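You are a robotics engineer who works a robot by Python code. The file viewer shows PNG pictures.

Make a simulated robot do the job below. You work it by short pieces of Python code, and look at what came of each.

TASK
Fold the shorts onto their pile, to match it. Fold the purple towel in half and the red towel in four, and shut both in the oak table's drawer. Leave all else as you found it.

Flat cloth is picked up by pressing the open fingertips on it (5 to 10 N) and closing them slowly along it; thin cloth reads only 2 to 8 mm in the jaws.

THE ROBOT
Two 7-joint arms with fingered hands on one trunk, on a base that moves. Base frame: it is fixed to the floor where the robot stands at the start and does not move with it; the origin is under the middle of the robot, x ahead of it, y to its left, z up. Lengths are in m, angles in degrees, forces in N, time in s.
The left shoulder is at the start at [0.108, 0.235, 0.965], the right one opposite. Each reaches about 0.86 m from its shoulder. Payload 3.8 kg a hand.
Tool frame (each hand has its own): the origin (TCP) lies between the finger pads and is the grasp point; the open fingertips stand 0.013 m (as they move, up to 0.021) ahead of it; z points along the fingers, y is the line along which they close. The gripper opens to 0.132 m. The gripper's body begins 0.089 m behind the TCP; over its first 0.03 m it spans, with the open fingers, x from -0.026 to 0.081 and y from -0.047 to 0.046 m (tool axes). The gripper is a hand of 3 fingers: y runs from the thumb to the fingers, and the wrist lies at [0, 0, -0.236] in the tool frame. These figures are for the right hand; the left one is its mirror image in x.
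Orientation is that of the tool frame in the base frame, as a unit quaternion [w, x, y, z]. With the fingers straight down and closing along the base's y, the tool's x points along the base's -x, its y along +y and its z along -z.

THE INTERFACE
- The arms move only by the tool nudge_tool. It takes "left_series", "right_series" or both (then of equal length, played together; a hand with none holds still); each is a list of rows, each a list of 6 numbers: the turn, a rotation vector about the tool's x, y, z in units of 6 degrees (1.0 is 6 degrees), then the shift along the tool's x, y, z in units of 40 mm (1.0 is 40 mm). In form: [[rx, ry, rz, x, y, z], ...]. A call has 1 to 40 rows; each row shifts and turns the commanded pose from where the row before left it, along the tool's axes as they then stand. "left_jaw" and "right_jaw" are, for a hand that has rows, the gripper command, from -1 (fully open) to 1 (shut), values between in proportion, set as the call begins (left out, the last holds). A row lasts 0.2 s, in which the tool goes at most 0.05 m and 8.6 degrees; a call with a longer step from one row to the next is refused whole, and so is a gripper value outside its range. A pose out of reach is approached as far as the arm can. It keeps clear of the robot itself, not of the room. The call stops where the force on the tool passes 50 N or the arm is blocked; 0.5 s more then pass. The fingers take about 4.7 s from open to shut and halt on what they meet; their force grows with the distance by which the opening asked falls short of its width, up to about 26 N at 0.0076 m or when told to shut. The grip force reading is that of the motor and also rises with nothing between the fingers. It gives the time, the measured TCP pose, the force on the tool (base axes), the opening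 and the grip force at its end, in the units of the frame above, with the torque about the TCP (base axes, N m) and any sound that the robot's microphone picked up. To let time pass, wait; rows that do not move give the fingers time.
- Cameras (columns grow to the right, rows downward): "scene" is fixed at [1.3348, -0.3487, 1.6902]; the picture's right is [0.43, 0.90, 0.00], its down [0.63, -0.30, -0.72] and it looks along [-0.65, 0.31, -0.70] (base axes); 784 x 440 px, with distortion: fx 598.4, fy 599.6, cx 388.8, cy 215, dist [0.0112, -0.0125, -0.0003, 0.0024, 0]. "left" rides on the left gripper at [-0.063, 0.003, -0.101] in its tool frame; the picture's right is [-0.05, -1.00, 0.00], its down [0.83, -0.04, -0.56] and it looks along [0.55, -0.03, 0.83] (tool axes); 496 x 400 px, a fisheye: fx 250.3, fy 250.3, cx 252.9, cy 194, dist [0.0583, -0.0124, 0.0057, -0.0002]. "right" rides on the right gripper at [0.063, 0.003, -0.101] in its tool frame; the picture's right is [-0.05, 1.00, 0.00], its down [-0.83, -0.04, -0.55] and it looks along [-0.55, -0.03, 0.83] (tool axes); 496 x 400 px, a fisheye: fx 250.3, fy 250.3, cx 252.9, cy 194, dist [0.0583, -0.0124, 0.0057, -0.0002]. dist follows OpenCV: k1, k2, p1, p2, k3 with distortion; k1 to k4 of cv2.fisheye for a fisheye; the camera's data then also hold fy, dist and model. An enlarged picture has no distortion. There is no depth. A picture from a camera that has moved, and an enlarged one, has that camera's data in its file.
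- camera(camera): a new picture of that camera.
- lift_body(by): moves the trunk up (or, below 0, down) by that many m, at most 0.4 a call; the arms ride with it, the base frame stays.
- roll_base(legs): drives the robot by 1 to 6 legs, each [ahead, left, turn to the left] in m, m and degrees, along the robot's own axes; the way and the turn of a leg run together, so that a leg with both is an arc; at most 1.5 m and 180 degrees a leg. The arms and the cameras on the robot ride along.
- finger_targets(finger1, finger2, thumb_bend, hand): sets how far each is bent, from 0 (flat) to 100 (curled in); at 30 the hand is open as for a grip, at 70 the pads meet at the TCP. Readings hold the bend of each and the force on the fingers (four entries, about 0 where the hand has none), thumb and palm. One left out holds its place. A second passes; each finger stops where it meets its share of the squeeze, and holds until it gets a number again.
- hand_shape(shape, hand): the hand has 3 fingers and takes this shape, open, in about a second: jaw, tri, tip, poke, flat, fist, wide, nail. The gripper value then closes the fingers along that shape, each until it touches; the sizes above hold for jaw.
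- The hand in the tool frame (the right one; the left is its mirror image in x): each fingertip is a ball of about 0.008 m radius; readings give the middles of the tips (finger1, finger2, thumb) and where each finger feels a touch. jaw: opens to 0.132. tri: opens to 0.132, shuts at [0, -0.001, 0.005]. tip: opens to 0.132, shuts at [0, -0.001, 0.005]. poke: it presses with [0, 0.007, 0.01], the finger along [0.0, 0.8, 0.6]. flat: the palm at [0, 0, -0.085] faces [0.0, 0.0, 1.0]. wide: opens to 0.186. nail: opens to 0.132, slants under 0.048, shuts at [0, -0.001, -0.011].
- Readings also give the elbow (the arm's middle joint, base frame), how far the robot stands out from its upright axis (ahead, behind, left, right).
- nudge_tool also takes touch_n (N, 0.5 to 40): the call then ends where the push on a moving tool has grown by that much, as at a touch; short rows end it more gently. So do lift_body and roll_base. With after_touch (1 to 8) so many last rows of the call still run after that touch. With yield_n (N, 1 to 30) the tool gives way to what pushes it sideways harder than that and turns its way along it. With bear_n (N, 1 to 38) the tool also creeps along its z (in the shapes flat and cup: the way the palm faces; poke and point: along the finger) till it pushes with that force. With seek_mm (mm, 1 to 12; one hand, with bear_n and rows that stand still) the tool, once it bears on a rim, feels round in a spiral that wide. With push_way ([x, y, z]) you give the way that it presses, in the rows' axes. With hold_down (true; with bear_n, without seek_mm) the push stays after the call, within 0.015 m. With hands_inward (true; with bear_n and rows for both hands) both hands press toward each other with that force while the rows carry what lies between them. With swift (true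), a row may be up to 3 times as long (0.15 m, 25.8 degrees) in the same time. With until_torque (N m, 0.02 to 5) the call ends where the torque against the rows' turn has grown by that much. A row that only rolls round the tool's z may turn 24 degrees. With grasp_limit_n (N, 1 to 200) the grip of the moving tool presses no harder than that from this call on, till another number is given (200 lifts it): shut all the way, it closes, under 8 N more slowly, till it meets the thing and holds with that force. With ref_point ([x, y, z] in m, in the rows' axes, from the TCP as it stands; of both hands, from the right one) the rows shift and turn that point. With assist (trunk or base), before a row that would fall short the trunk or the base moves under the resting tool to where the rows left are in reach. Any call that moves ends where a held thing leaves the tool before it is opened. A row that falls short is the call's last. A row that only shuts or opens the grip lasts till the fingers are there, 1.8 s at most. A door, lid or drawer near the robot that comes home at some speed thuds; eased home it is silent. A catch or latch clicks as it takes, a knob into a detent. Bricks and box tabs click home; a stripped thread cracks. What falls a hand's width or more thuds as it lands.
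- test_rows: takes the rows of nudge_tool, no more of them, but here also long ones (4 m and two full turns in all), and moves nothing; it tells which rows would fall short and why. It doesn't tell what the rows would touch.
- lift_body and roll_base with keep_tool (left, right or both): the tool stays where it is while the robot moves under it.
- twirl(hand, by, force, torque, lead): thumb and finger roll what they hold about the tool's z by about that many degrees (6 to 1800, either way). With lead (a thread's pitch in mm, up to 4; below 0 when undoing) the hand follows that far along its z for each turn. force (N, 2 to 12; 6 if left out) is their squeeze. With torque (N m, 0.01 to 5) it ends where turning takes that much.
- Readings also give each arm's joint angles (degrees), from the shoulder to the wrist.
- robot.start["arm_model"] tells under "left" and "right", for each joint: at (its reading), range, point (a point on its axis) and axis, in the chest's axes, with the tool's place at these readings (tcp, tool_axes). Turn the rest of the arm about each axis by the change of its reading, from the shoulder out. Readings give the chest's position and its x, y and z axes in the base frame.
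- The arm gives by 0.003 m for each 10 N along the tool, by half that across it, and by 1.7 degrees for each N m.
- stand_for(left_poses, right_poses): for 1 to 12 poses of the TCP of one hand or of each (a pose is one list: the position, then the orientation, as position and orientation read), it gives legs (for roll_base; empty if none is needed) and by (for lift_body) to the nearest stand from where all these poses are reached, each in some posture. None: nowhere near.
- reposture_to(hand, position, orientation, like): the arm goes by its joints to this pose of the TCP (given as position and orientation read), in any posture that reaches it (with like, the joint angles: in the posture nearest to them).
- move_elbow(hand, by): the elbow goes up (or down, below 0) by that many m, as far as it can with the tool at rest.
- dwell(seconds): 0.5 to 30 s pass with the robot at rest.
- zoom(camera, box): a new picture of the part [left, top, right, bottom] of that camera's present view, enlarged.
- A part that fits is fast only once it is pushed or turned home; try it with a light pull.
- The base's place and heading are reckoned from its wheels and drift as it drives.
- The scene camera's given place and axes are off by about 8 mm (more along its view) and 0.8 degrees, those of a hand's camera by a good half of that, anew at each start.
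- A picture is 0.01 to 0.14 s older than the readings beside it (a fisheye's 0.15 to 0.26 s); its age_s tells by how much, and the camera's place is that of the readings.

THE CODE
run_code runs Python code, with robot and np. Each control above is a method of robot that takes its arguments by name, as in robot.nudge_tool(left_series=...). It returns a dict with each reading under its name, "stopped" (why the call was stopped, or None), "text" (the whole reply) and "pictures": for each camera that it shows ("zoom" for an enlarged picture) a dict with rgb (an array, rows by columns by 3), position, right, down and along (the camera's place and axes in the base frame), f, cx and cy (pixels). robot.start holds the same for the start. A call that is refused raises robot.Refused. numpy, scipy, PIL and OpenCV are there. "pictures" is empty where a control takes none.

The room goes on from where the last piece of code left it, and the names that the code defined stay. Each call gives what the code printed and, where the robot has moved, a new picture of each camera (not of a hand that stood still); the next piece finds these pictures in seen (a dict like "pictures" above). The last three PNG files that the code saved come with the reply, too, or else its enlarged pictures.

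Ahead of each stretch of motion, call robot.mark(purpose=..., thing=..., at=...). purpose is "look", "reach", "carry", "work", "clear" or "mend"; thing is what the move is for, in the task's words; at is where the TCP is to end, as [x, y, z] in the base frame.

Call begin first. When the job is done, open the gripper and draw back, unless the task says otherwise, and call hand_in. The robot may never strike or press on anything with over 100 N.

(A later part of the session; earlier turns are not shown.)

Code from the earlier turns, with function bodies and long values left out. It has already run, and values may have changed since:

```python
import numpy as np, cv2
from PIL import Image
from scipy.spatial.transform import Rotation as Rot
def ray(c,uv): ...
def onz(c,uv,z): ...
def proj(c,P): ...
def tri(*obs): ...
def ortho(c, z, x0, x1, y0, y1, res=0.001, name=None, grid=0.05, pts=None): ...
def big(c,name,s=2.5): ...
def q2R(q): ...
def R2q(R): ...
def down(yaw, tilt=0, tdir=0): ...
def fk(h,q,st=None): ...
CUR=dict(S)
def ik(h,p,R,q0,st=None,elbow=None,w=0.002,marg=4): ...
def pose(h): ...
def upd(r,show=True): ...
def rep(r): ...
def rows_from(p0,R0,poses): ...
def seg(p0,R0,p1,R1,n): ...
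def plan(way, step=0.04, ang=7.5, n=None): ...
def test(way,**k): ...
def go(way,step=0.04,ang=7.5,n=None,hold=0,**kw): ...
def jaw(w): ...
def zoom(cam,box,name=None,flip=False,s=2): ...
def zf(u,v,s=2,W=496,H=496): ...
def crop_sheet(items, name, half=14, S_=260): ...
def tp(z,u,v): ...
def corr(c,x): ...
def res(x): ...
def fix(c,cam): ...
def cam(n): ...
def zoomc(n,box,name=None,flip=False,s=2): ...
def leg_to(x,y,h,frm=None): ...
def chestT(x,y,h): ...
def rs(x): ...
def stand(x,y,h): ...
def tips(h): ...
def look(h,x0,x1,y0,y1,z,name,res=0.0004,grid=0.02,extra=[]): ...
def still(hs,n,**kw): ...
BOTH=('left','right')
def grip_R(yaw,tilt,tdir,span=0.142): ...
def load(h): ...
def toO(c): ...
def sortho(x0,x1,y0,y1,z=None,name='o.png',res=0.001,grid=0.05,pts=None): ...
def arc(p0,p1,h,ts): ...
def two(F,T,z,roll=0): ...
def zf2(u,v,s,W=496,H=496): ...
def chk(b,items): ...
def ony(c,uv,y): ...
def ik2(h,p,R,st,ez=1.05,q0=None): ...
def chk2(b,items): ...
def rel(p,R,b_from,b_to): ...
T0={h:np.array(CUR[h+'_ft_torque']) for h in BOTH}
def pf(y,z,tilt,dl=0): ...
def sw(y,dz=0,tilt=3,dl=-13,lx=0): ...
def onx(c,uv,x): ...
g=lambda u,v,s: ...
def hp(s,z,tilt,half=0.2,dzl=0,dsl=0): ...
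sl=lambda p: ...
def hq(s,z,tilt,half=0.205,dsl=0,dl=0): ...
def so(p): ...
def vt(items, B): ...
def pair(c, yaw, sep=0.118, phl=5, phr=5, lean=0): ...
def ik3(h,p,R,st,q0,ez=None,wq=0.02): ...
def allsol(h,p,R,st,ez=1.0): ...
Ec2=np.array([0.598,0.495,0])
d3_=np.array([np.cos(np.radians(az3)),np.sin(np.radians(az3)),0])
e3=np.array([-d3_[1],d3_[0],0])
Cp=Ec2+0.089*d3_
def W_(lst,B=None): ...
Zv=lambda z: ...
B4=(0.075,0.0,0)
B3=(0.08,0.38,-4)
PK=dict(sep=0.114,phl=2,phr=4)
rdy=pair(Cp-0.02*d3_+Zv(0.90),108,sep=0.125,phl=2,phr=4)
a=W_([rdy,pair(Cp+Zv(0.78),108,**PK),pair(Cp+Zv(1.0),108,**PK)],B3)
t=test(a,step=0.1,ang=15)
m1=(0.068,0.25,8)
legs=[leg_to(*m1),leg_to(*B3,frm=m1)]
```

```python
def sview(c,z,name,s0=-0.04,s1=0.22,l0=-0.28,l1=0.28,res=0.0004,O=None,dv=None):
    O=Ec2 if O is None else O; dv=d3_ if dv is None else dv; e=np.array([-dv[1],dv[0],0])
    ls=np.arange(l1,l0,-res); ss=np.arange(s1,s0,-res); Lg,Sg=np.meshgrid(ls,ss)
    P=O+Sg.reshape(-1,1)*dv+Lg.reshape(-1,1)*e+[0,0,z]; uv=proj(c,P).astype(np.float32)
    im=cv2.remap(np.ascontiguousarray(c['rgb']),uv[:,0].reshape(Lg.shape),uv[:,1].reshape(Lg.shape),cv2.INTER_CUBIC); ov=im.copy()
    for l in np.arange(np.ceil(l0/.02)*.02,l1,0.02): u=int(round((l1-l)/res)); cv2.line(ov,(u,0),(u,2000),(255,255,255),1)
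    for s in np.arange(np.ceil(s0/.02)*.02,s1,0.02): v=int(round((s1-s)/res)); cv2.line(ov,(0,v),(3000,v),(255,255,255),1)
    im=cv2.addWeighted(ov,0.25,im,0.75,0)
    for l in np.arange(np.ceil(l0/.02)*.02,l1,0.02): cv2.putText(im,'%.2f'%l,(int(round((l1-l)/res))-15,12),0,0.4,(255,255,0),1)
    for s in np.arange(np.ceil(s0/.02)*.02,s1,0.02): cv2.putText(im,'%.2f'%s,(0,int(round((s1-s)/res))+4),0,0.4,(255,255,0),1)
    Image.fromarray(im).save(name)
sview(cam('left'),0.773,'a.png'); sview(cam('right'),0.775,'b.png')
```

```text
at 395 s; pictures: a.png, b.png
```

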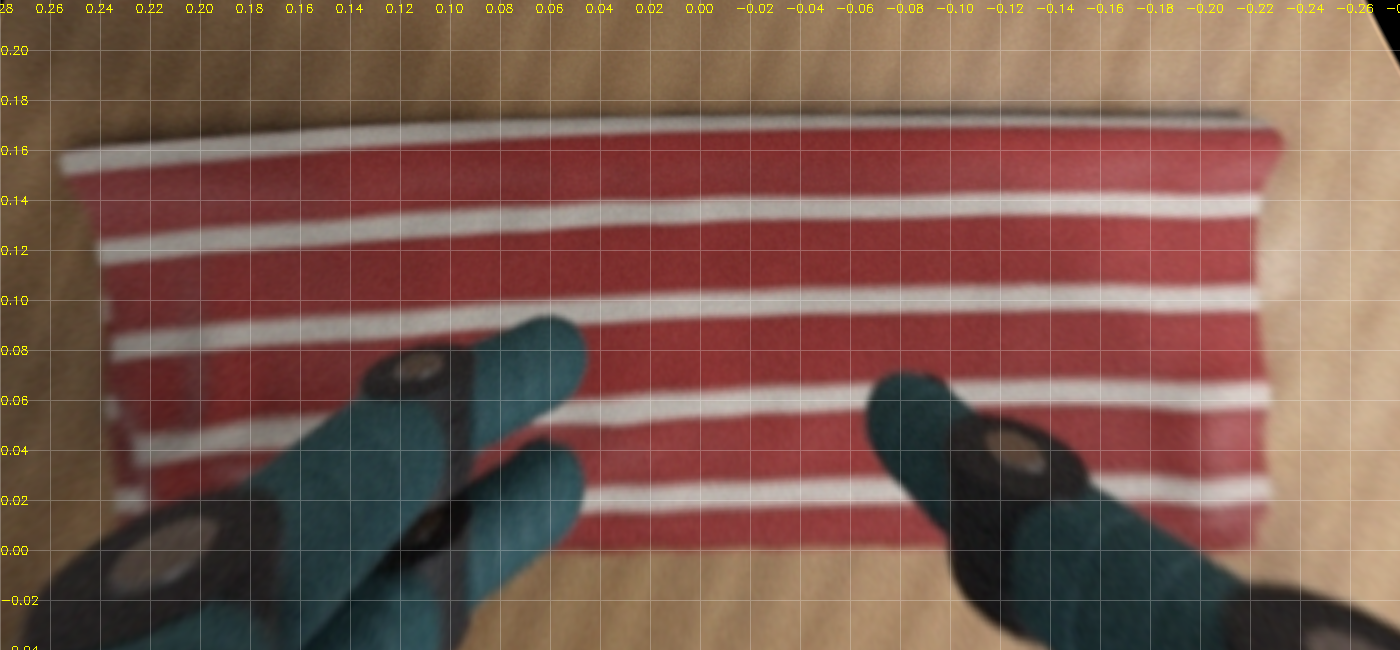

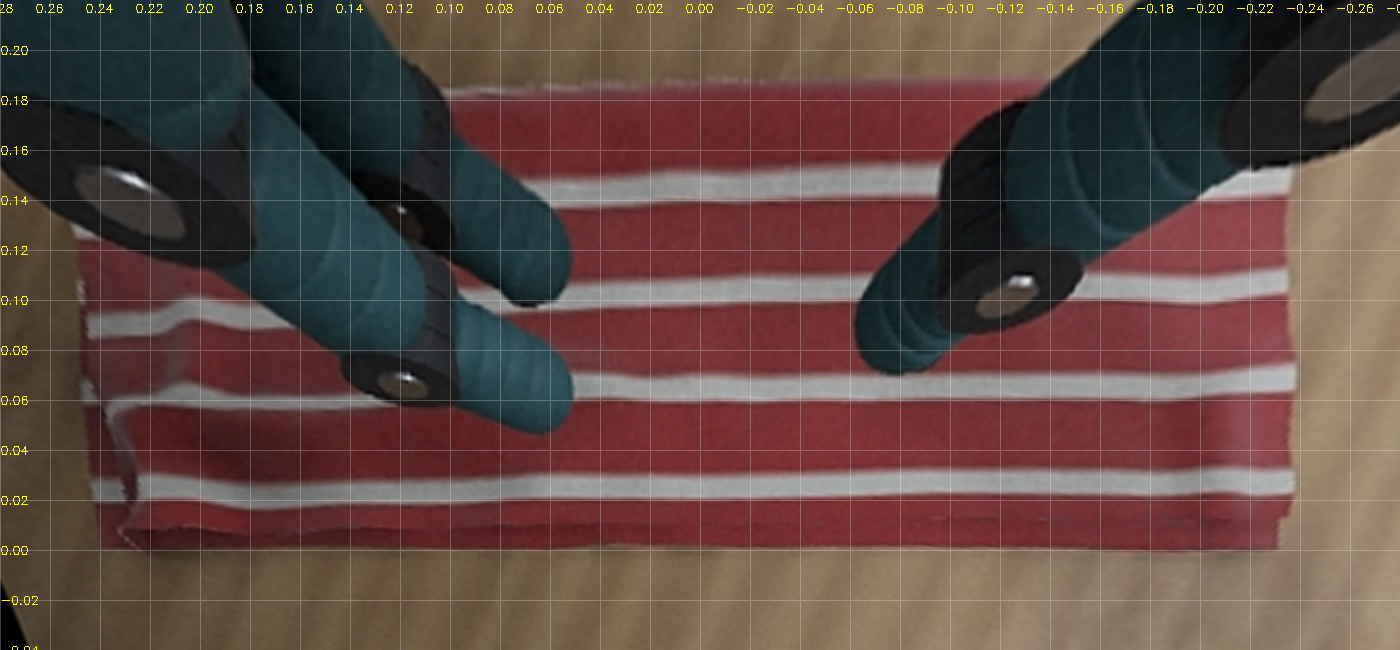

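```python
Cp=Ec2+0.089*d3_+0.006*e3
PK=dict(sep=0.113,phl=2,phr=3)
pp=pair(Cp+Zv(0.803),109,**PK)
t=test(W_([pp,pair(Cp+Zv(0.785),109,**PK)]))
if 'every row' in t['text']:
    robot.mark(purpose='reach',thing='red towel',at=(pp[1][0]-Zv(0.012)).tolist())
    r=go(W_([pp]),step=0.025,hold=2)
    for h in BOTH: T0[h]=np.array(CUR[h+'_ft_torque']); print(h,tips(h).round(4).tolist(),CUR[h+'_wrist_force'])
    r=still(BOTH,6,bear_n=7)
    for h in BOTH: print(h,load(h))
```

```text
every row is in reach
left fingertips at the last pose, as now bent (base frame): [[0.734, 0.581, 0.78], [0.712, 0.574, 0.781], [0.745, 0.514, 0.781]]
right fingertips at the last pose, as now bent (base frame): [[0.605, 0.537, 0.78], [0.628, 0.545, 0.781], [0.638, 0.478, 0.781]]
t 396.7 stopped=None base=[0.0765, 0.3795, -4.3] chest=[0.1005, 0.3786, 1.1343]
 l p=[0.7346, 0.5465, 0.8036] F=[-0.2, 0.3, 0.1] w=0.0502 g=0.1 q=[83.1, 34.8, -43.5, 47.9, -116.8, 93.5, -42.8] el=[0.467, 0.668, 1.042]
 r p=[0.6273, 0.5099, 0.8028] F=[0.4, 0.3, -0.3] w=0.05 g=0.0 q=[107.5, -7.4, -82.6, 25.5, 90.5, -76.5, -58.6] el=[0.405, 0.299, 1.093]
 extra {'left_mean force': [-0.24, 0.11, -0.11], 'right_mean force': [0.34, 0.47, -0.35], "left joints allow a turn about the tool's z of": [130.0, -220.0], "right joints allow a turn about the tool's z of": [230.0, -110.0], 'stops so far': 2}
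left [[0.7356, 0.5805, 0.7983], [0.713, 0.5736, 0.7985], [0.7456, 0.5146, 0.7997]] [-0.2, 0.3, 0.1]
right [[0.6055, 0.5369, 0.7969], [0.6277, 0.5458, 0.7993], [0.6386, 0.4773, 0.7982]] [0.4, 0.3, -0.3]
t 398.2 stopped=None base=[0.0765, 0.3795, -4.3] chest=[0.1, 0.3785, 1.1347]
 l p=[0.7325, 0.5468, 0.7866] F=[-0.3, 0.3, 0.0] w=0.0502 g=0.2 q=[82.1, 34.0, -44.1, 46.6, -117.2, 91.6, -43.4] el=[0.465, 0.6649, 1.0349]
 r p=[0.6277, 0.5104, 0.7894] F=[-0.3, 0.4, 6.3] w=0.0505 g=0.1 q=[106.4, -10.8, -82.3, 18.8, 90.2, -75.5, -62.1] el=[0.394, 0.313, 1.0841]
 extra {'left_mean force': [-0.33, 0.07, 0.21], 'right_mean force': [0.31, 0.34, 1.22], "left joints allow a turn about the tool's z of": [130.0, -220.0], "right joints allow a turn about the tool's z of": [240.0, -110.0], 'stops so far': 2}
left {'F': array([0.2, 0.4, 0. ]), 'T': array([ 0.01, -0.02,  0.  ]), 'y': None, 'tips': [[0.7335, 0.5808, 0.7814], [0.7109, 0.5739, 0.7815], [0.7435, 0.5149, 0.7827]]}
right {'F': array([-0.2,  0.5, -6.3]), 'T': array([0.  , 0.09, 0.01]), 'y': -0.0, 'tips': [[0.6059, 0.5375, 0.7835], [0.6282, 0.5463, 0.7859], [0.6389, 0.4778, 0.7848]]}
at 398 s; pictures: scene, right, left
```

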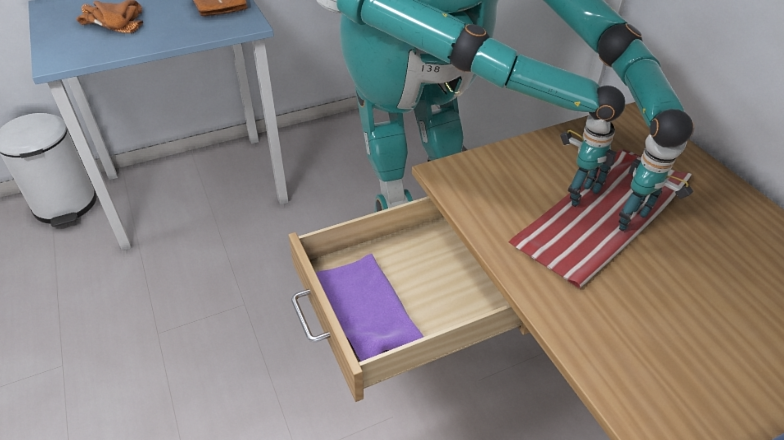

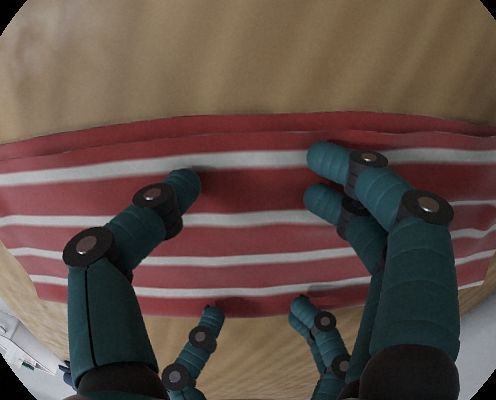

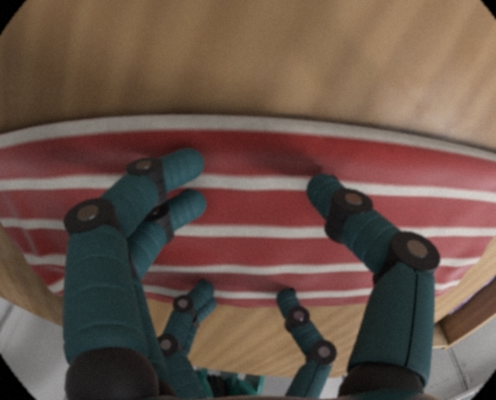

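```python
r=still(BOTH,5,bear_n=7)
for h in BOTH: print(h,load(h))
```

```text
t 399.8 stopped=None base=[0.0765, 0.3794, -4.3] chest=[0.0994, 0.3784, 1.1346]
 l p=[0.7322, 0.546, 0.7776] F=[-0.8, -0.1, 6.4] w=0.05 g=0.1 q=[81.9, 33.3, -44.7, 45.6, -117.6, 90.5, -43.5] el=[0.4652, 0.6621, 1.0321]
 r p=[0.6277, 0.5102, 0.7896] F=[0.3, 0.3, 6.6] w=0.0502 g=0.0 q=[106.8, -13.2, -81.7, 13.7, 90.7, -75.9, -65.0] el=[0.3871, 0.3241, 1.0828]
 extra {'left_mean force': [-0.67, 0.28, 3.32], 'right_mean force': [-0.05, 0.36, 6.8], "left joints allow a turn about the tool's z of": [130.0, -220.0], "right joints allow a turn about the tool's z of": [240.0, -110.0], 'stops so far': 2}
left {'F': array([ 1. ,  0.2, -6.4]), 'T': array([-0.24, -0.01, -0.04]), 'y': 0.038, 'tips': [[0.7331, 0.5801, 0.7726], [0.7105, 0.5731, 0.7727], [0.7432, 0.5142, 0.7735]]}
right {'F': array([-0.7,  0.2, -6.6]), 'T': array([-0.11,  0.06, -0.  ]), 'y': 0.016, 'tips': [[0.6059, 0.5373, 0.7839], [0.6282, 0.5461, 0.7861], [0.6389, 0.4776, 0.7849]]}
at 400 s; pictures: scene, left
```

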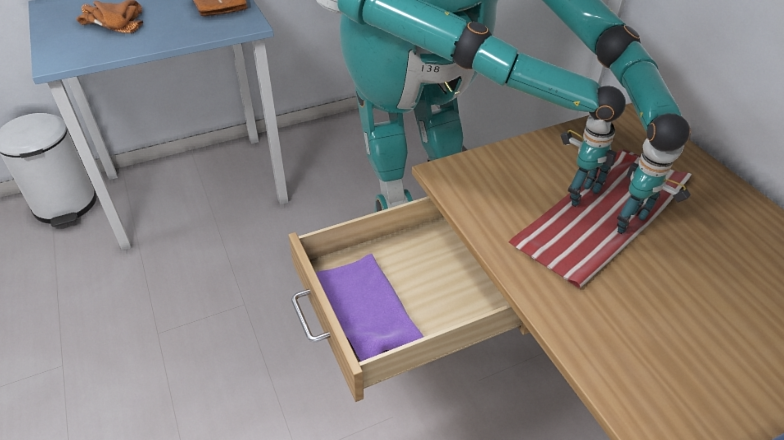

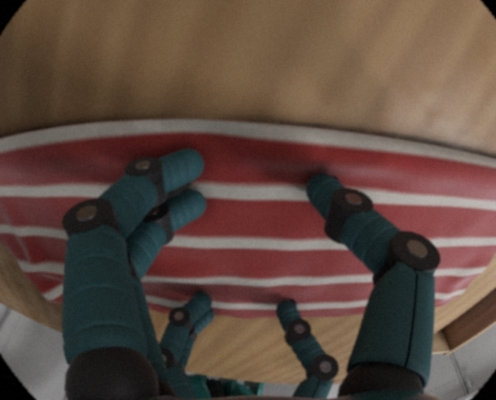

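```python
def rollrows(deg,n=1): 
    return [[deg/6/n,0,0,0,0,0]]*n
# which sign about tool x raises the finger side
p,R=pose('left'); sgn=1 if (R*Rot.from_rotvec([0.02,0,0])).apply([0,1,0])[2]>R.apply([0,1,0])[2] else -1; print(sgn)
robot.mark(purpose='work',thing='red towel',at=pose('right')[0].tolist())
r=upd(robot.nudge_tool(left_series=rollrows(sgn*1.8)+[[0]*6]*3,right_series=rollrows(sgn*0.7)+[[0]*6]*3,bear_n=7))
for h in BOTH: print(h,load(h))
```

```text
-1
t 400.9 stopped=None base=[0.0765, 0.3795, -4.3] chest=[0.0996, 0.3782, 1.1345]
 l p=[0.7328, 0.5449, 0.7776] F=[-1.7, -0.2, 7.1] w=0.0498 g=0.1 q=[82.9, 32.2, -45.6, 43.5, -118.1, 91.0, -43.9] el=[0.467, 0.6539, 1.0351]
 r p=[0.6277, 0.5103, 0.7896] F=[0.5, 0.1, 6.6] w=0.0502 g=0.2 q=[106.2, -9.7, -82.0, 20.7, 90.0, -75.2, -61.3] el=[0.3982, 0.308, 1.0839]
 extra {'left_mean force': [-1.33, -0.05, 6.75], 'right_mean force': [-0.31, 0.19, 7.14], "left joints allow a turn about the tool's z of": [130.0, -220.0], "right joints allow a turn about the tool's z of": [240.0, -110.0], 'stops so far': 2}
left {'F': array([ 1.9,  0.6, -7. ]), 'T': array([ 0.09, -0.  ,  0.01]), 'y': -0.012, 'tips': [[0.7337, 0.5791, 0.7735], [0.7103, 0.572, 0.773], [0.7438, 0.5132, 0.7726]]}
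right {'F': array([-0.9,  0. , -6.6]), 'T': array([0.01, 0.03, 0.01]), 'y': -0.001, 'tips': [[0.6059, 0.5374, 0.784], [0.6282, 0.5462, 0.7864], [0.639, 0.4777, 0.7847]]}
at 401 s; pictures: scene
```

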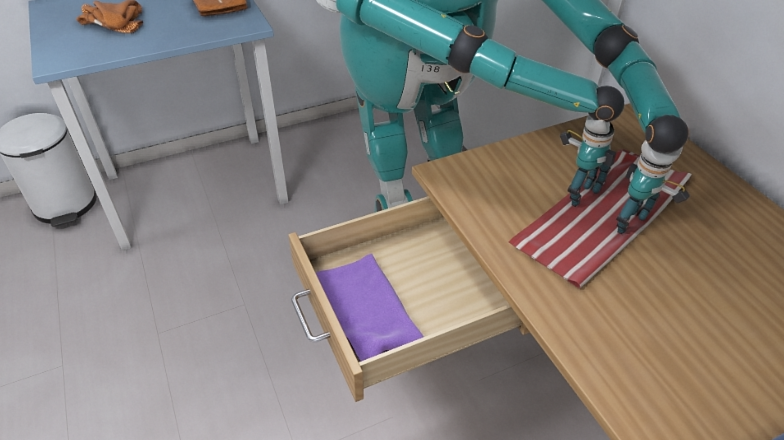

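```python
r=still(BOTH,12,bear_n=7,left_jaw=1,right_jaw=1)
for h in BOTH: print(h,load(h))
big(cam('left'),'b.png',2); big(cam('right'),'c.png',2); zoom('scene',(500,140,700,295),'a.png',s=1.6)
```

```text
t 406.2 stopped=None base=[0.0765, 0.3795, -4.3] chest=[0.0996, 0.3781, 1.1345]
 l p=[0.7325, 0.5447, 0.7772] F=[-2.2, 0.2, 7.2] w=0.004 g=26.0 q=[83.0, 32.1, -45.8, 43.4, -118.1, 91.0, -43.8] el=[0.4669, 0.6532, 1.035]
 r p=[0.6292, 0.5101, 0.7895] F=[1.5, -0.6, 7.4] w=0.0 g=26.0 q=[106.5, -12.2, -81.4, 15.5, 90.2, -75.5, -64.2] el=[0.3901, 0.3189, 1.0829]
 extra {'left_mean force': [-2.12, -0.07, 6.48], 'right_mean force': [1.85, -0.03, 6.62], "left joints allow a turn about the tool's z of": [130.0, -220.0], "right joints allow a turn about the tool's z of": [240.0, -110.0], 'stops so far': 2}
left {'F': array([ 2.3,  1.1, -7.1]), 'T': array([-0.01,  0.02,  0.03]), 'y': 0.001, 'tips': [[0.7423, 0.5535, 0.773], [0.7197, 0.5448, 0.7737], [0.737, 0.5335, 0.7736]]}
right {'F': array([-1.6, -1. , -7.3]), 'T': array([ 0.  , -0.01, -0.02]), 'y': -0.0, 'tips': [[0.6155, 0.5144, 0.7841], [0.6378, 0.5223, 0.7849], [0.6316, 0.5023, 0.7848]]}
at 406 s; pictures: scene, right, left, b.png, c.png, a.png
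```

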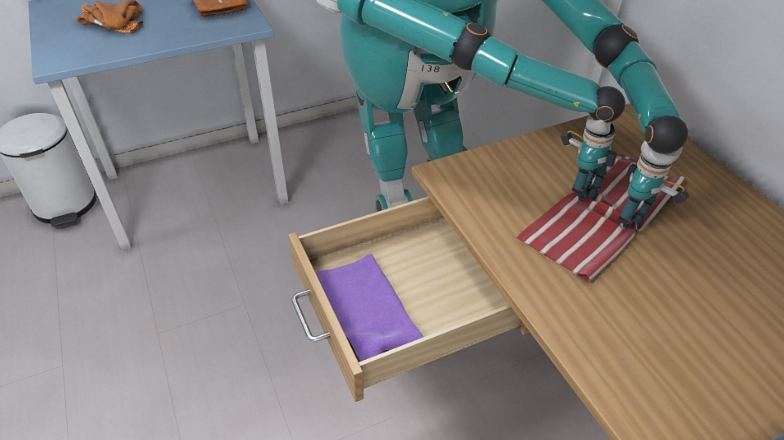

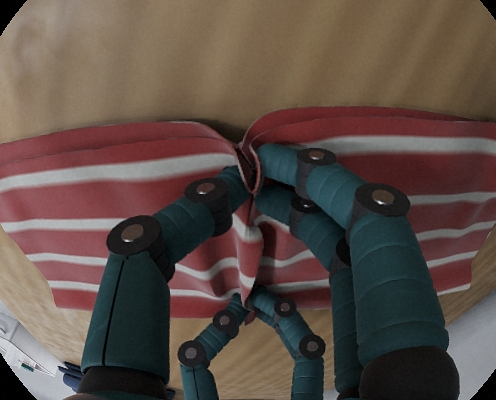

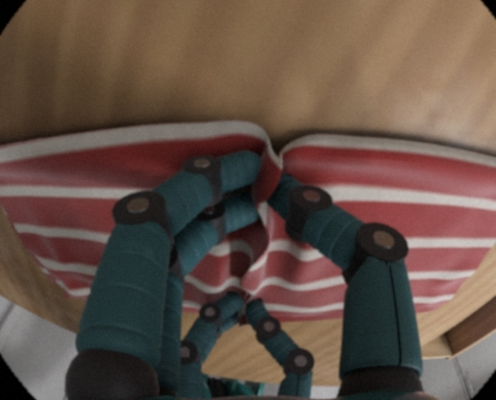

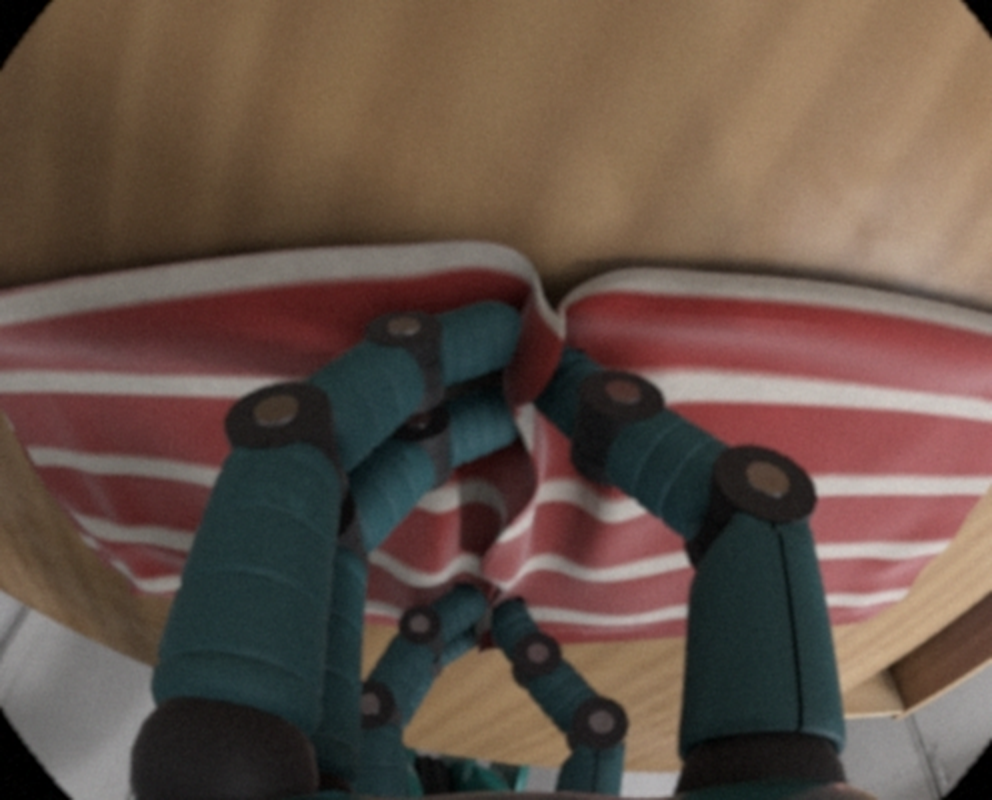

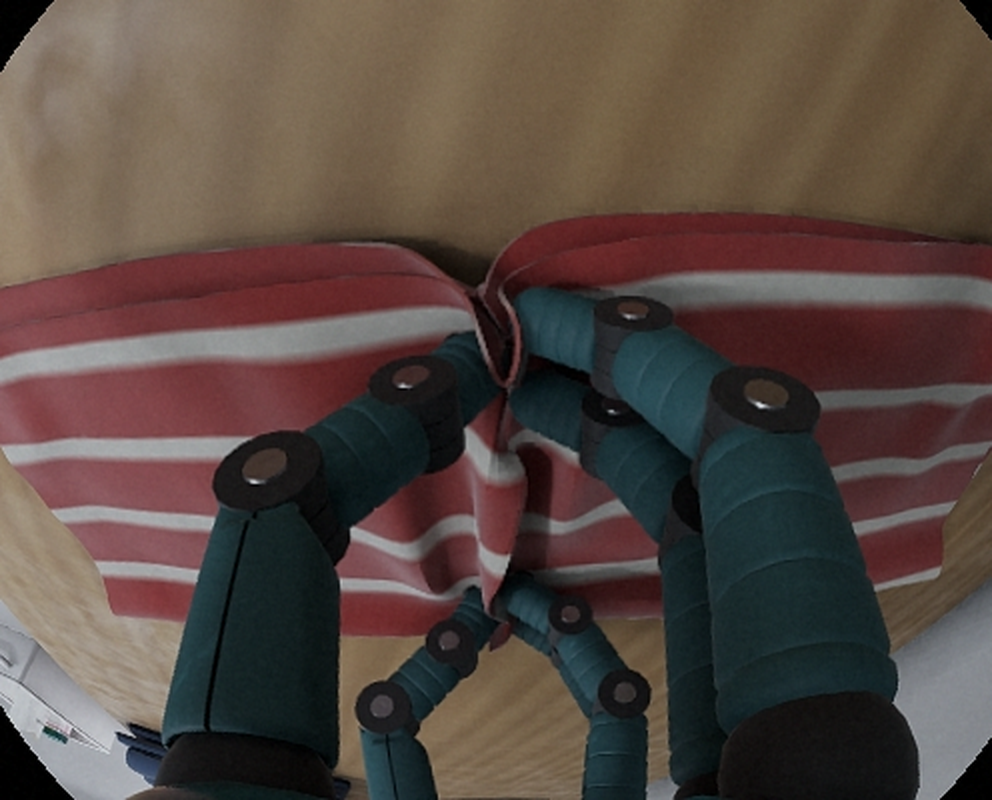

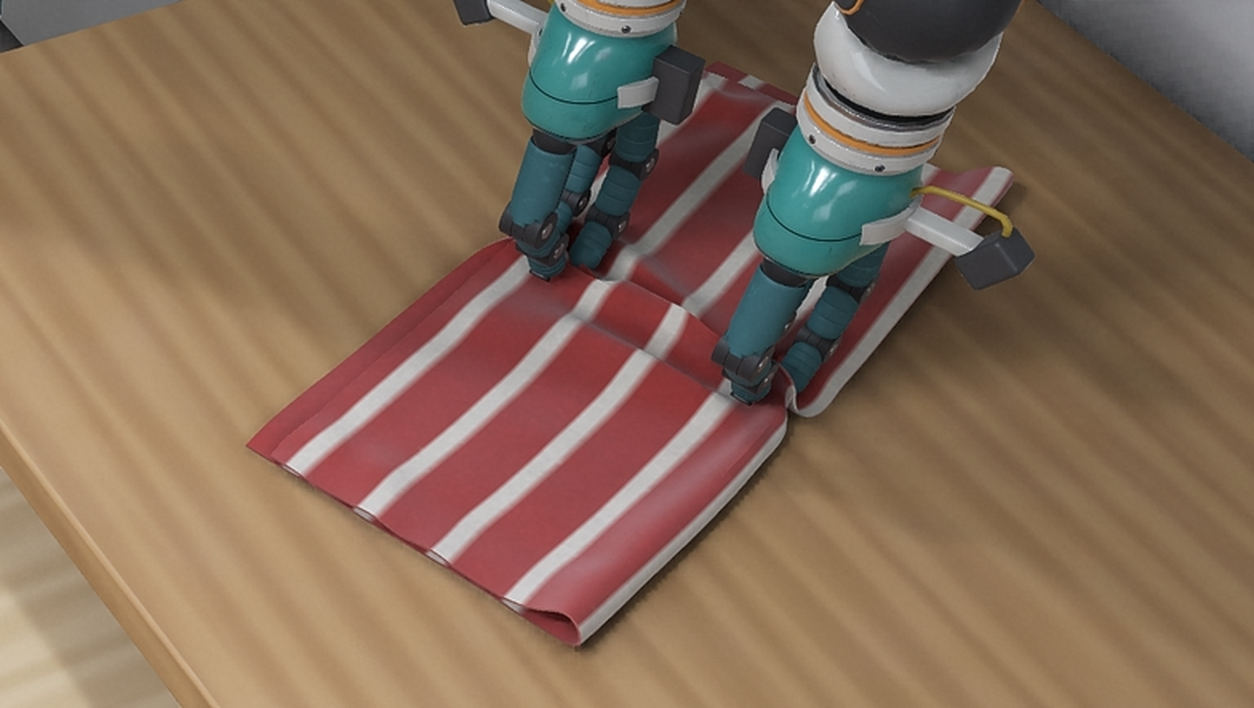

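```python
PL,RL_=pose('left'); PR,RR_=pose('right')
way={'left':[(PL+Zv(0.03),RL_),(PL+Zv(0.245)-0.01*d3_,RL_)],'right':[(PR+Zv(0.028),RR_),(PR+Zv(0.24)-0.01*d3_,RR_)]}
t=test(way,step=[0.008,0.02])
if 'every row' in t['text']:
    robot.mark(purpose='work',thing='red towel',at=way['right'][-1][0].tolist())
    r=go(way,step=[0.008,0.02])
    zoom('scene',(500,60,720,260),'a.png',s=1.4)
```

```text
every row is in reach
left fingertips at the last pose, as now bent (base frame): [[0.733, 0.553, 1.014], [0.71, 0.544, 1.014], [0.727, 0.533, 1.015]]
right fingertips at the last pose, as now bent (base frame): [[0.606, 0.511, 1.021], [0.629, 0.518, 1.021], [0.623, 0.499, 1.021]]
t 409.8 stopped=None base=[0.0765, 0.3795, -4.3] chest=[0.1009, 0.3788, 1.1345]
 l p=[0.7227, 0.5445, 1.0176] F=[-0.4, 0.0, 0.0] w=0.0032 g=26.1 q=[106.8, 45.4, -59.6, 52.5, -94.6, 107.3, -36.2] el=[0.479, 0.68, 1.1809]
 r p=[0.6204, 0.5068, 1.0263] F=[0.6, 0.7, -0.4] w=0.0 g=25.6 q=[126.8, 2.7, -72.6, 33.3, 97.8, -95.3, -55.3] el=[0.4131, 0.2798, 1.2161]
 extra {"left joints allow a turn about the tool's z of": [130.0, -210.0], "right joints allow a turn about the tool's z of": [230.0, -110.0], 'stops so far': 2}
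at 410 s; pictures: scene, right, left, a.png
```

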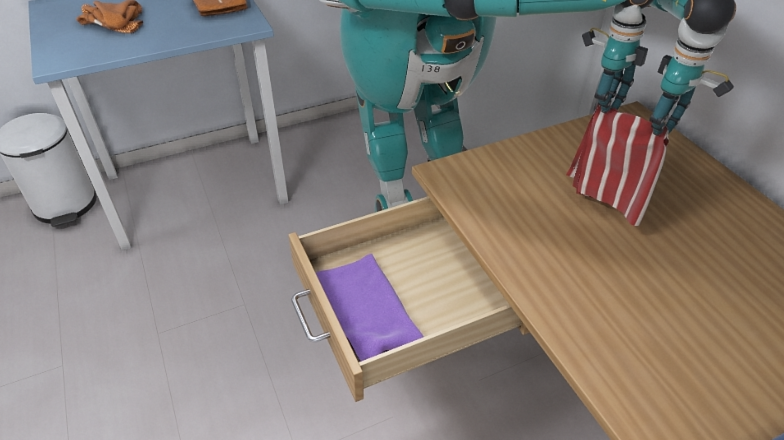

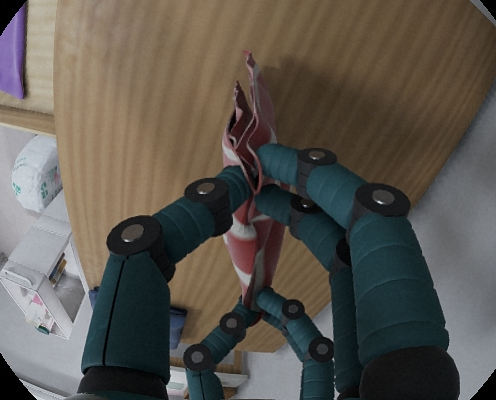

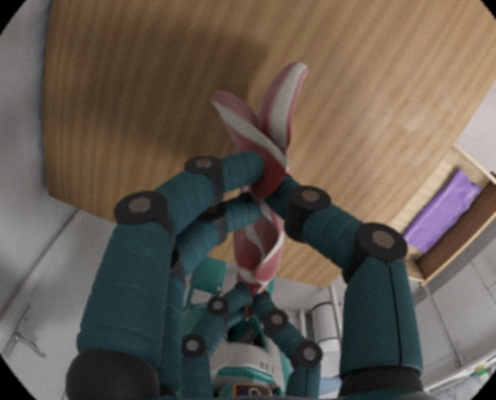

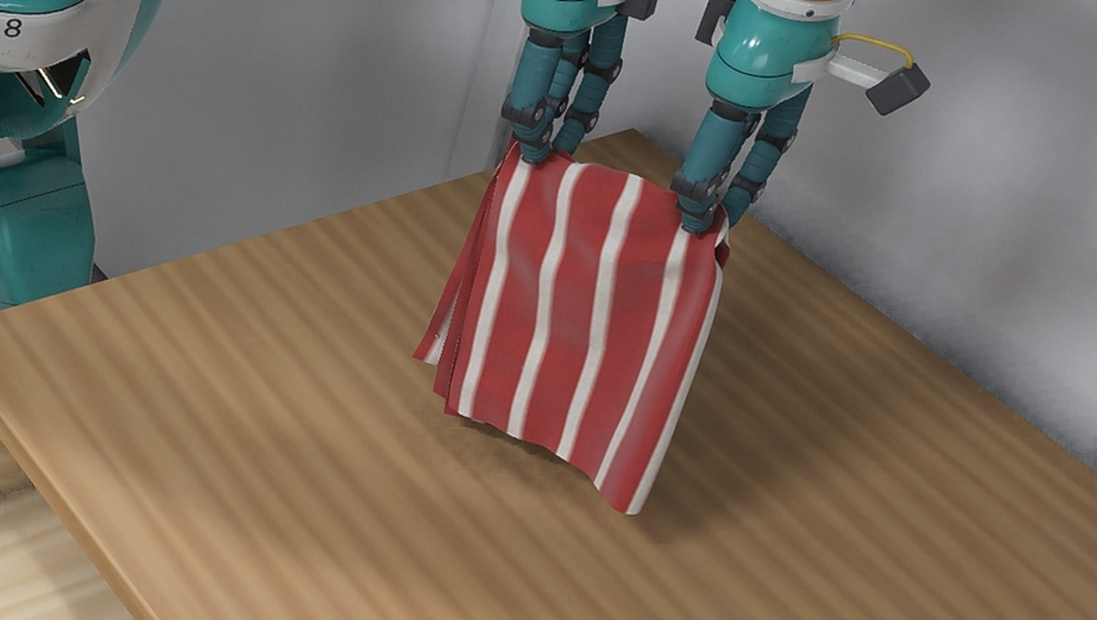

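```python
PL,RL_=pose('left'); PR,RR_=pose('right'); print(np.linalg.norm((PL-PR)[:2]), np.degrees(np.arctan2(*(PL-PR)[1::-1])))
def pr2(c,yaw,lean=0,sep=0.111,ph=3,dz=0.006):
    L,R=pair(c,yaw,sep=sep,phl=ph,phr=ph,lean=lean)
    return ((L[0]-Zv(dz/2),L[1]),(R[0]+Zv(dz/2),R[1]))
B4=(0.07,0.03,0)
# where the hands will be after the drive
x0,y0,h0=CUR['robot x, y, heading']; Rz=Rot.from_euler('z',B4[2]-h0,degrees=True)
cA=Rz.apply((PL+PR)/2-[x0,y0,0])+[B4[0],B4[1],0]; yA=109+B4[2]-h0; print(cA,yA)
cB=np.array([0.735,0.0,0.99])
lst=[pr2(cA+(cB-cA)*f,yA+(180-yA)*f,lean=12*f) for f in np.linspace(0,1,6)[1:]]
lst+=[pr2([0.752,0,0.915],180,15),pr2([0.715,0,0.88],180,17),pr2([0.54,0,0.70],180,35)]
t=test(W_(lst,B4),step=0.05,ang=8)
if 'every row' in t['text']:
    robot.mark(purpose='carry',thing='red towel',at=[0.735,-0.055,0.99])
    r=upd(robot.roll_base(legs=[leg_to(*B4)]))
```

```text
0.1090255933256041 20.230050206612542
[0.65241687 0.2203547  1.02195   ] 113.3
every row is in reach
left fingertips at the last pose, as now bent (base frame): [[0.547, 0.379, 0.691], [0.546, 0.355, 0.693], [0.558, 0.367, 0.702]]
right fingertips at the last pose, as now bent (base frame): [[0.534, 0.247, 0.693], [0.536, 0.271, 0.694], [0.548, 0.258, 0.703]]
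t 414.9 stopped=None base=[0.0736, 0.0317, -0.7] chest=[0.0929, 0.0274, 1.1348]
 l p=[0.7028, 0.2347, 1.0184] F=[-0.2, -0.2, -0.1] w=0.0032 g=26.4 q=[106.8, 45.4, -59.6, 52.5, -94.7, 107.3, -36.2] el=[0.4498, 0.3541, 1.181]
 r p=[0.6032, 0.1903, 1.0267] F=[0.7, 0.4, -0.5] w=0.0 g=26.1 q=[126.8, 2.7, -72.6, 33.3, 97.8, -95.2, -55.3] el=[0.4118, -0.05, 1.216]
 extra {'stops so far': 2}
at 415 s; pictures: scene, right, left
```

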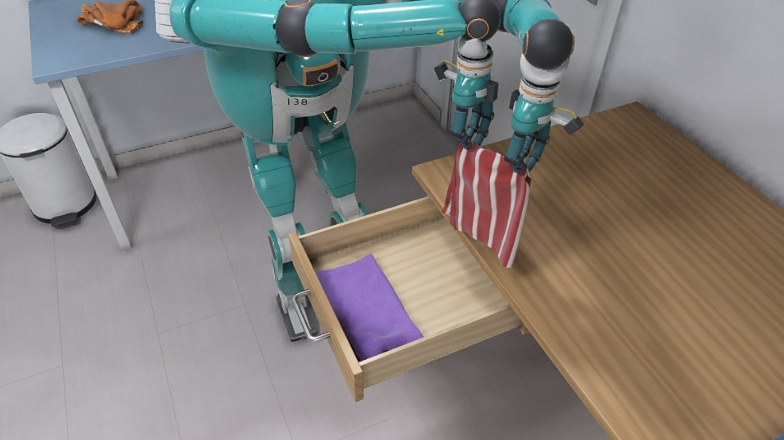

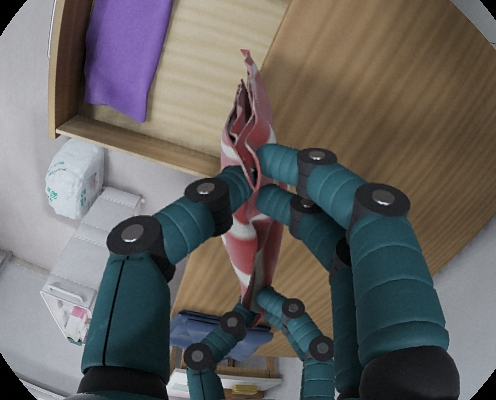

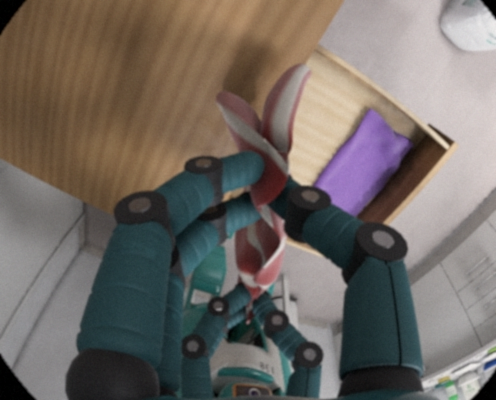

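```python
PL,RL_=pose('left'); PR,RR_=pose('right'); cA=(PL+PR)/2; yA=np.degrees(np.arctan2(*(PL-PR)[1::-1]))+90; print(cA,yA)
cB=np.array([0.735,0.0,0.985])
lst=[pr2(cA+(cB-cA)*[f,f,f*f],yA+(180-yA)*f,lean=12*f) for f in np.linspace(0,1,15)[1:]]
t=test(W_(lst),step=0.03)
if 'every row' in t['text']:
    r=go(W_(lst),step=0.03,hold=2)
    look('left',0.38,0.86,-0.22,0.26,0.735,'a.png',res=0.0006); look('right',0.38,0.86,-0.22,0.26,0.735,'b.png',res=0.0006)
    look('right',0.38,0.86,-0.22,0.26,0.675,'c.png',res=0.0006)
```

```text
[0.653   0.2125  1.02255] 114.02650657867919
every row is in reach
left fingertips at the last pose, as now bent (base frame): [[0.731, 0.068, 0.976], [0.733, 0.044, 0.978], [0.747, 0.056, 0.981]]
right fingertips at the last pose, as now bent (base frame): [[0.728, -0.066, 0.98], [0.729, -0.042, 0.981], [0.744, -0.055, 0.984]]
t 420.4 stopped=None base=[0.0737, 0.0319, -0.7] chest=[0.0936, 0.0287, 1.1342]
 l p=[0.7354, 0.0565, 0.982] F=[-0.5, -1.1, -0.1] w=0.003 g=26.2 q=[107.8, 28.5, -60.5, 52.5, -103.6, 90.8, 46.0] el=[0.465, 0.2618, 1.1588]
 r p=[0.7353, -0.0542, 0.9877] F=[0.5, 1.4, 0.0] w=0.0 g=26.2 q=[111.8, 37.2, -73.6, 57.7, 89.1, -84.4, -136.1] el=[0.4539, -0.2544, 1.188]
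 extra {'left_mean force': [-0.25, -1.06, -0.21], 'right_mean force': [0.61, 1.22, -0.32], "left joints allow a turn about the tool's z of": [210.0, -130.0], "right joints allow a turn about the tool's z of": [300.0, -30.0], 'stops so far': 2}
at 421 s; pictures: scene, right, left, a.png, b.png, c.png
```

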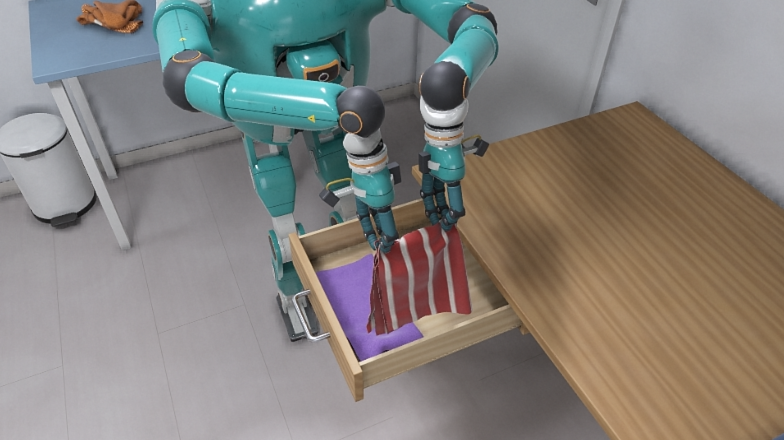

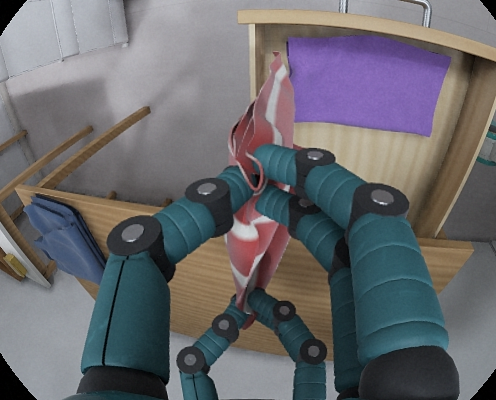

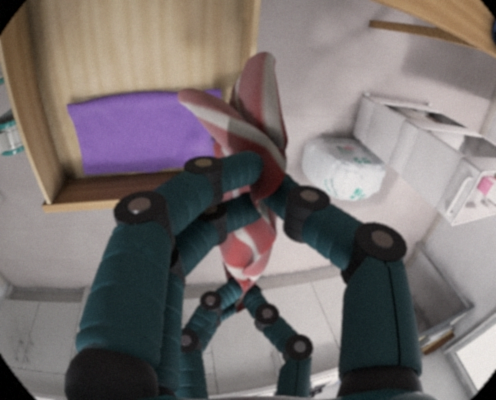

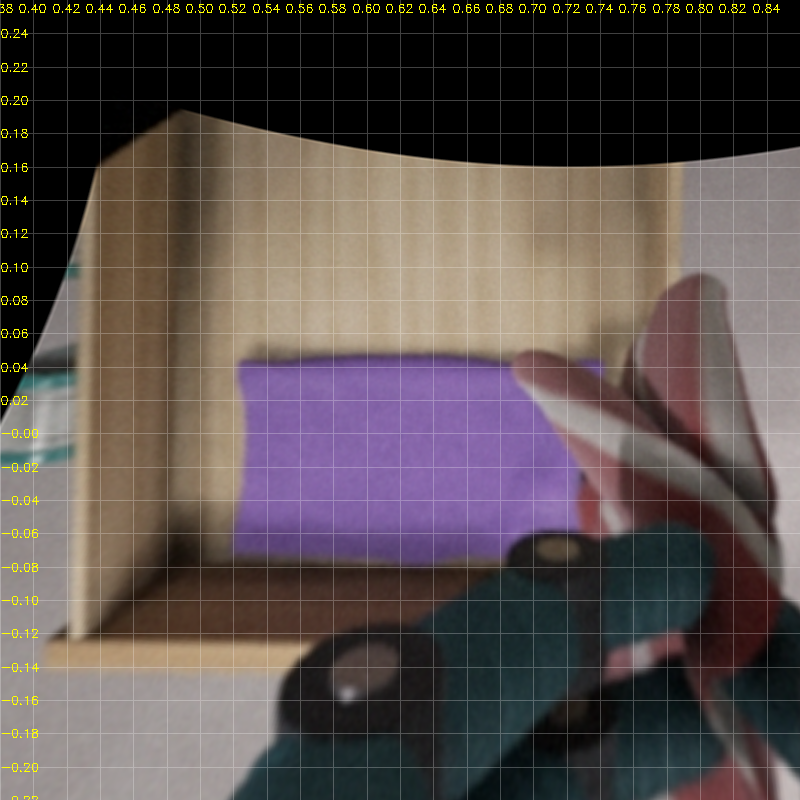

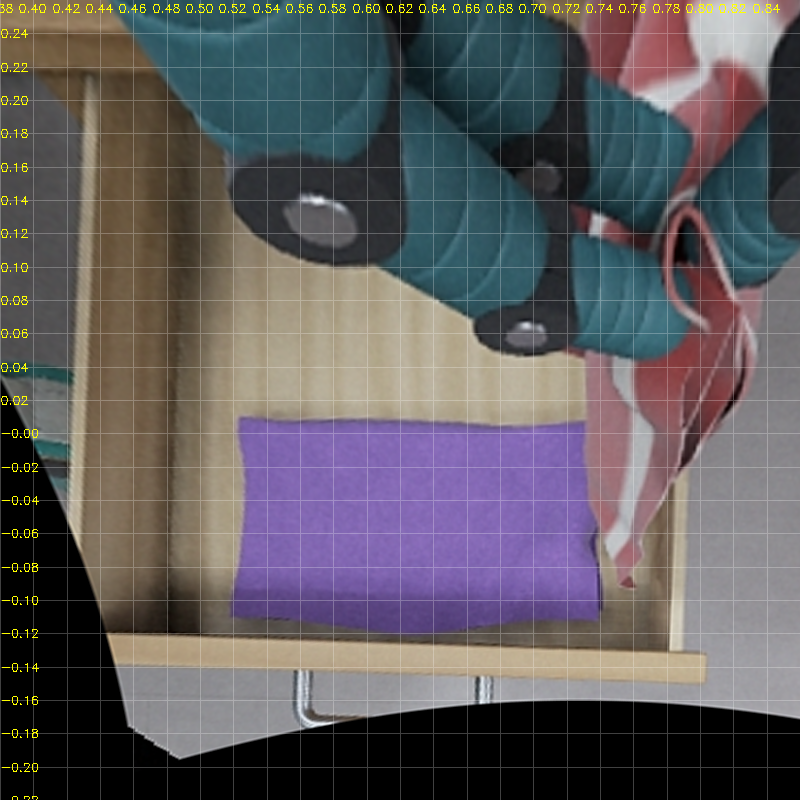

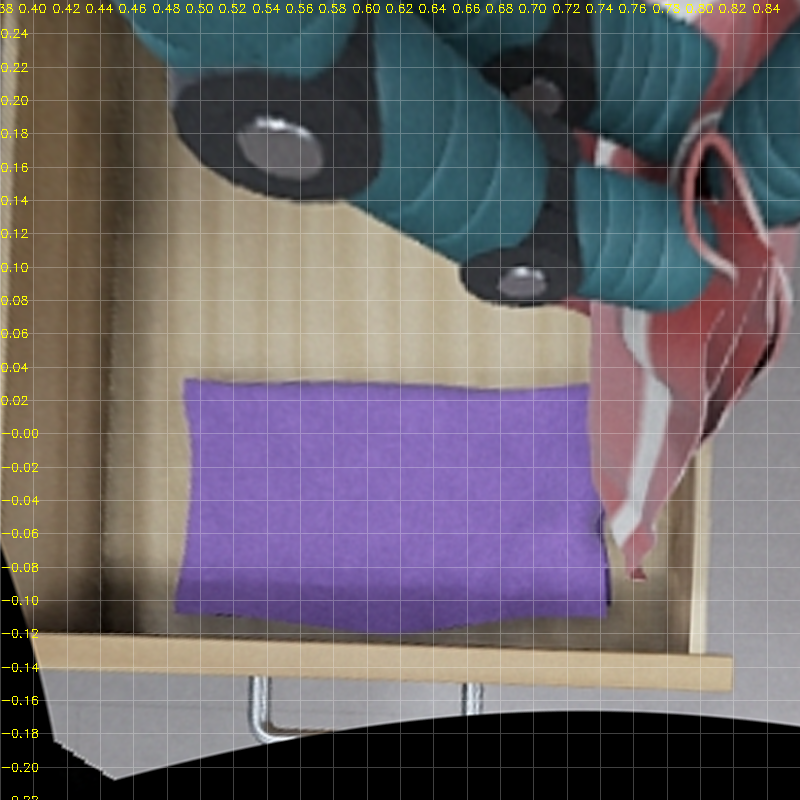

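```python
YL=178.5
def lp(x,z,lean,y=-0.012): return pr2([x,y-(x-0.6)*0.026,z],YL,lean)
lst=[lp(0.714,0.958,12,-0.005),lp(0.724,0.93,14),lp(0.748,0.908,17),lp(0.735,0.888,17),lp(0.69,0.866,19)]
t=test(W_(lst+[lp(0.527,0.70,35)]),step=0.015)
if 'every row' in t['text']:
    r=go(W_(lst),step=0.012,hold=1)
    zoom('scene',(300,220,520,400),'a.png',s=1.5); big(cam('left'),'b.png',2); big(cam('right'),'c.png',2)
```

```text
every row is in reach
left fingertips at the last pose, as now bent (base frame): [[0.53, 0.058, 0.689], [0.529, 0.034, 0.692], [0.541, 0.045, 0.699]]
right fingertips at the last pose, as now bent (base frame): [[0.521, -0.078, 0.695], [0.523, -0.054, 0.695], [0.533, -0.066, 0.704]]
t 426.0 stopped=None base=[0.0737, 0.0319, -0.7] chest=[0.0933, 0.0283, 1.1356]
 l p=[0.6917, 0.0417, 0.8625] F=[-0.7, -1.8, 0.1] w=0.003 g=25.8 q=[93.6, 33.3, -66.7, 78.0, -116.3, 78.7, 63.0] el=[0.4559, 0.3121, 1.087]
 r p=[0.6885, -0.0695, 0.8692] F=[0.8, 2.1, -0.2] w=0.0 g=26.2 q=[100.1, 46.1, -80.1, 85.5, 74.3, -70.1, -114.7] el=[0.4399, -0.3189, 1.1381]
 extra {"left joints allow a turn about the tool's z of": [240.0, -130.0], "right joints allow a turn about the tool's z of": [360.0, -60.0], 'stops so far': 2}
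at 426 s; pictures: scene, right, left, a.png, b.png, c.png
```

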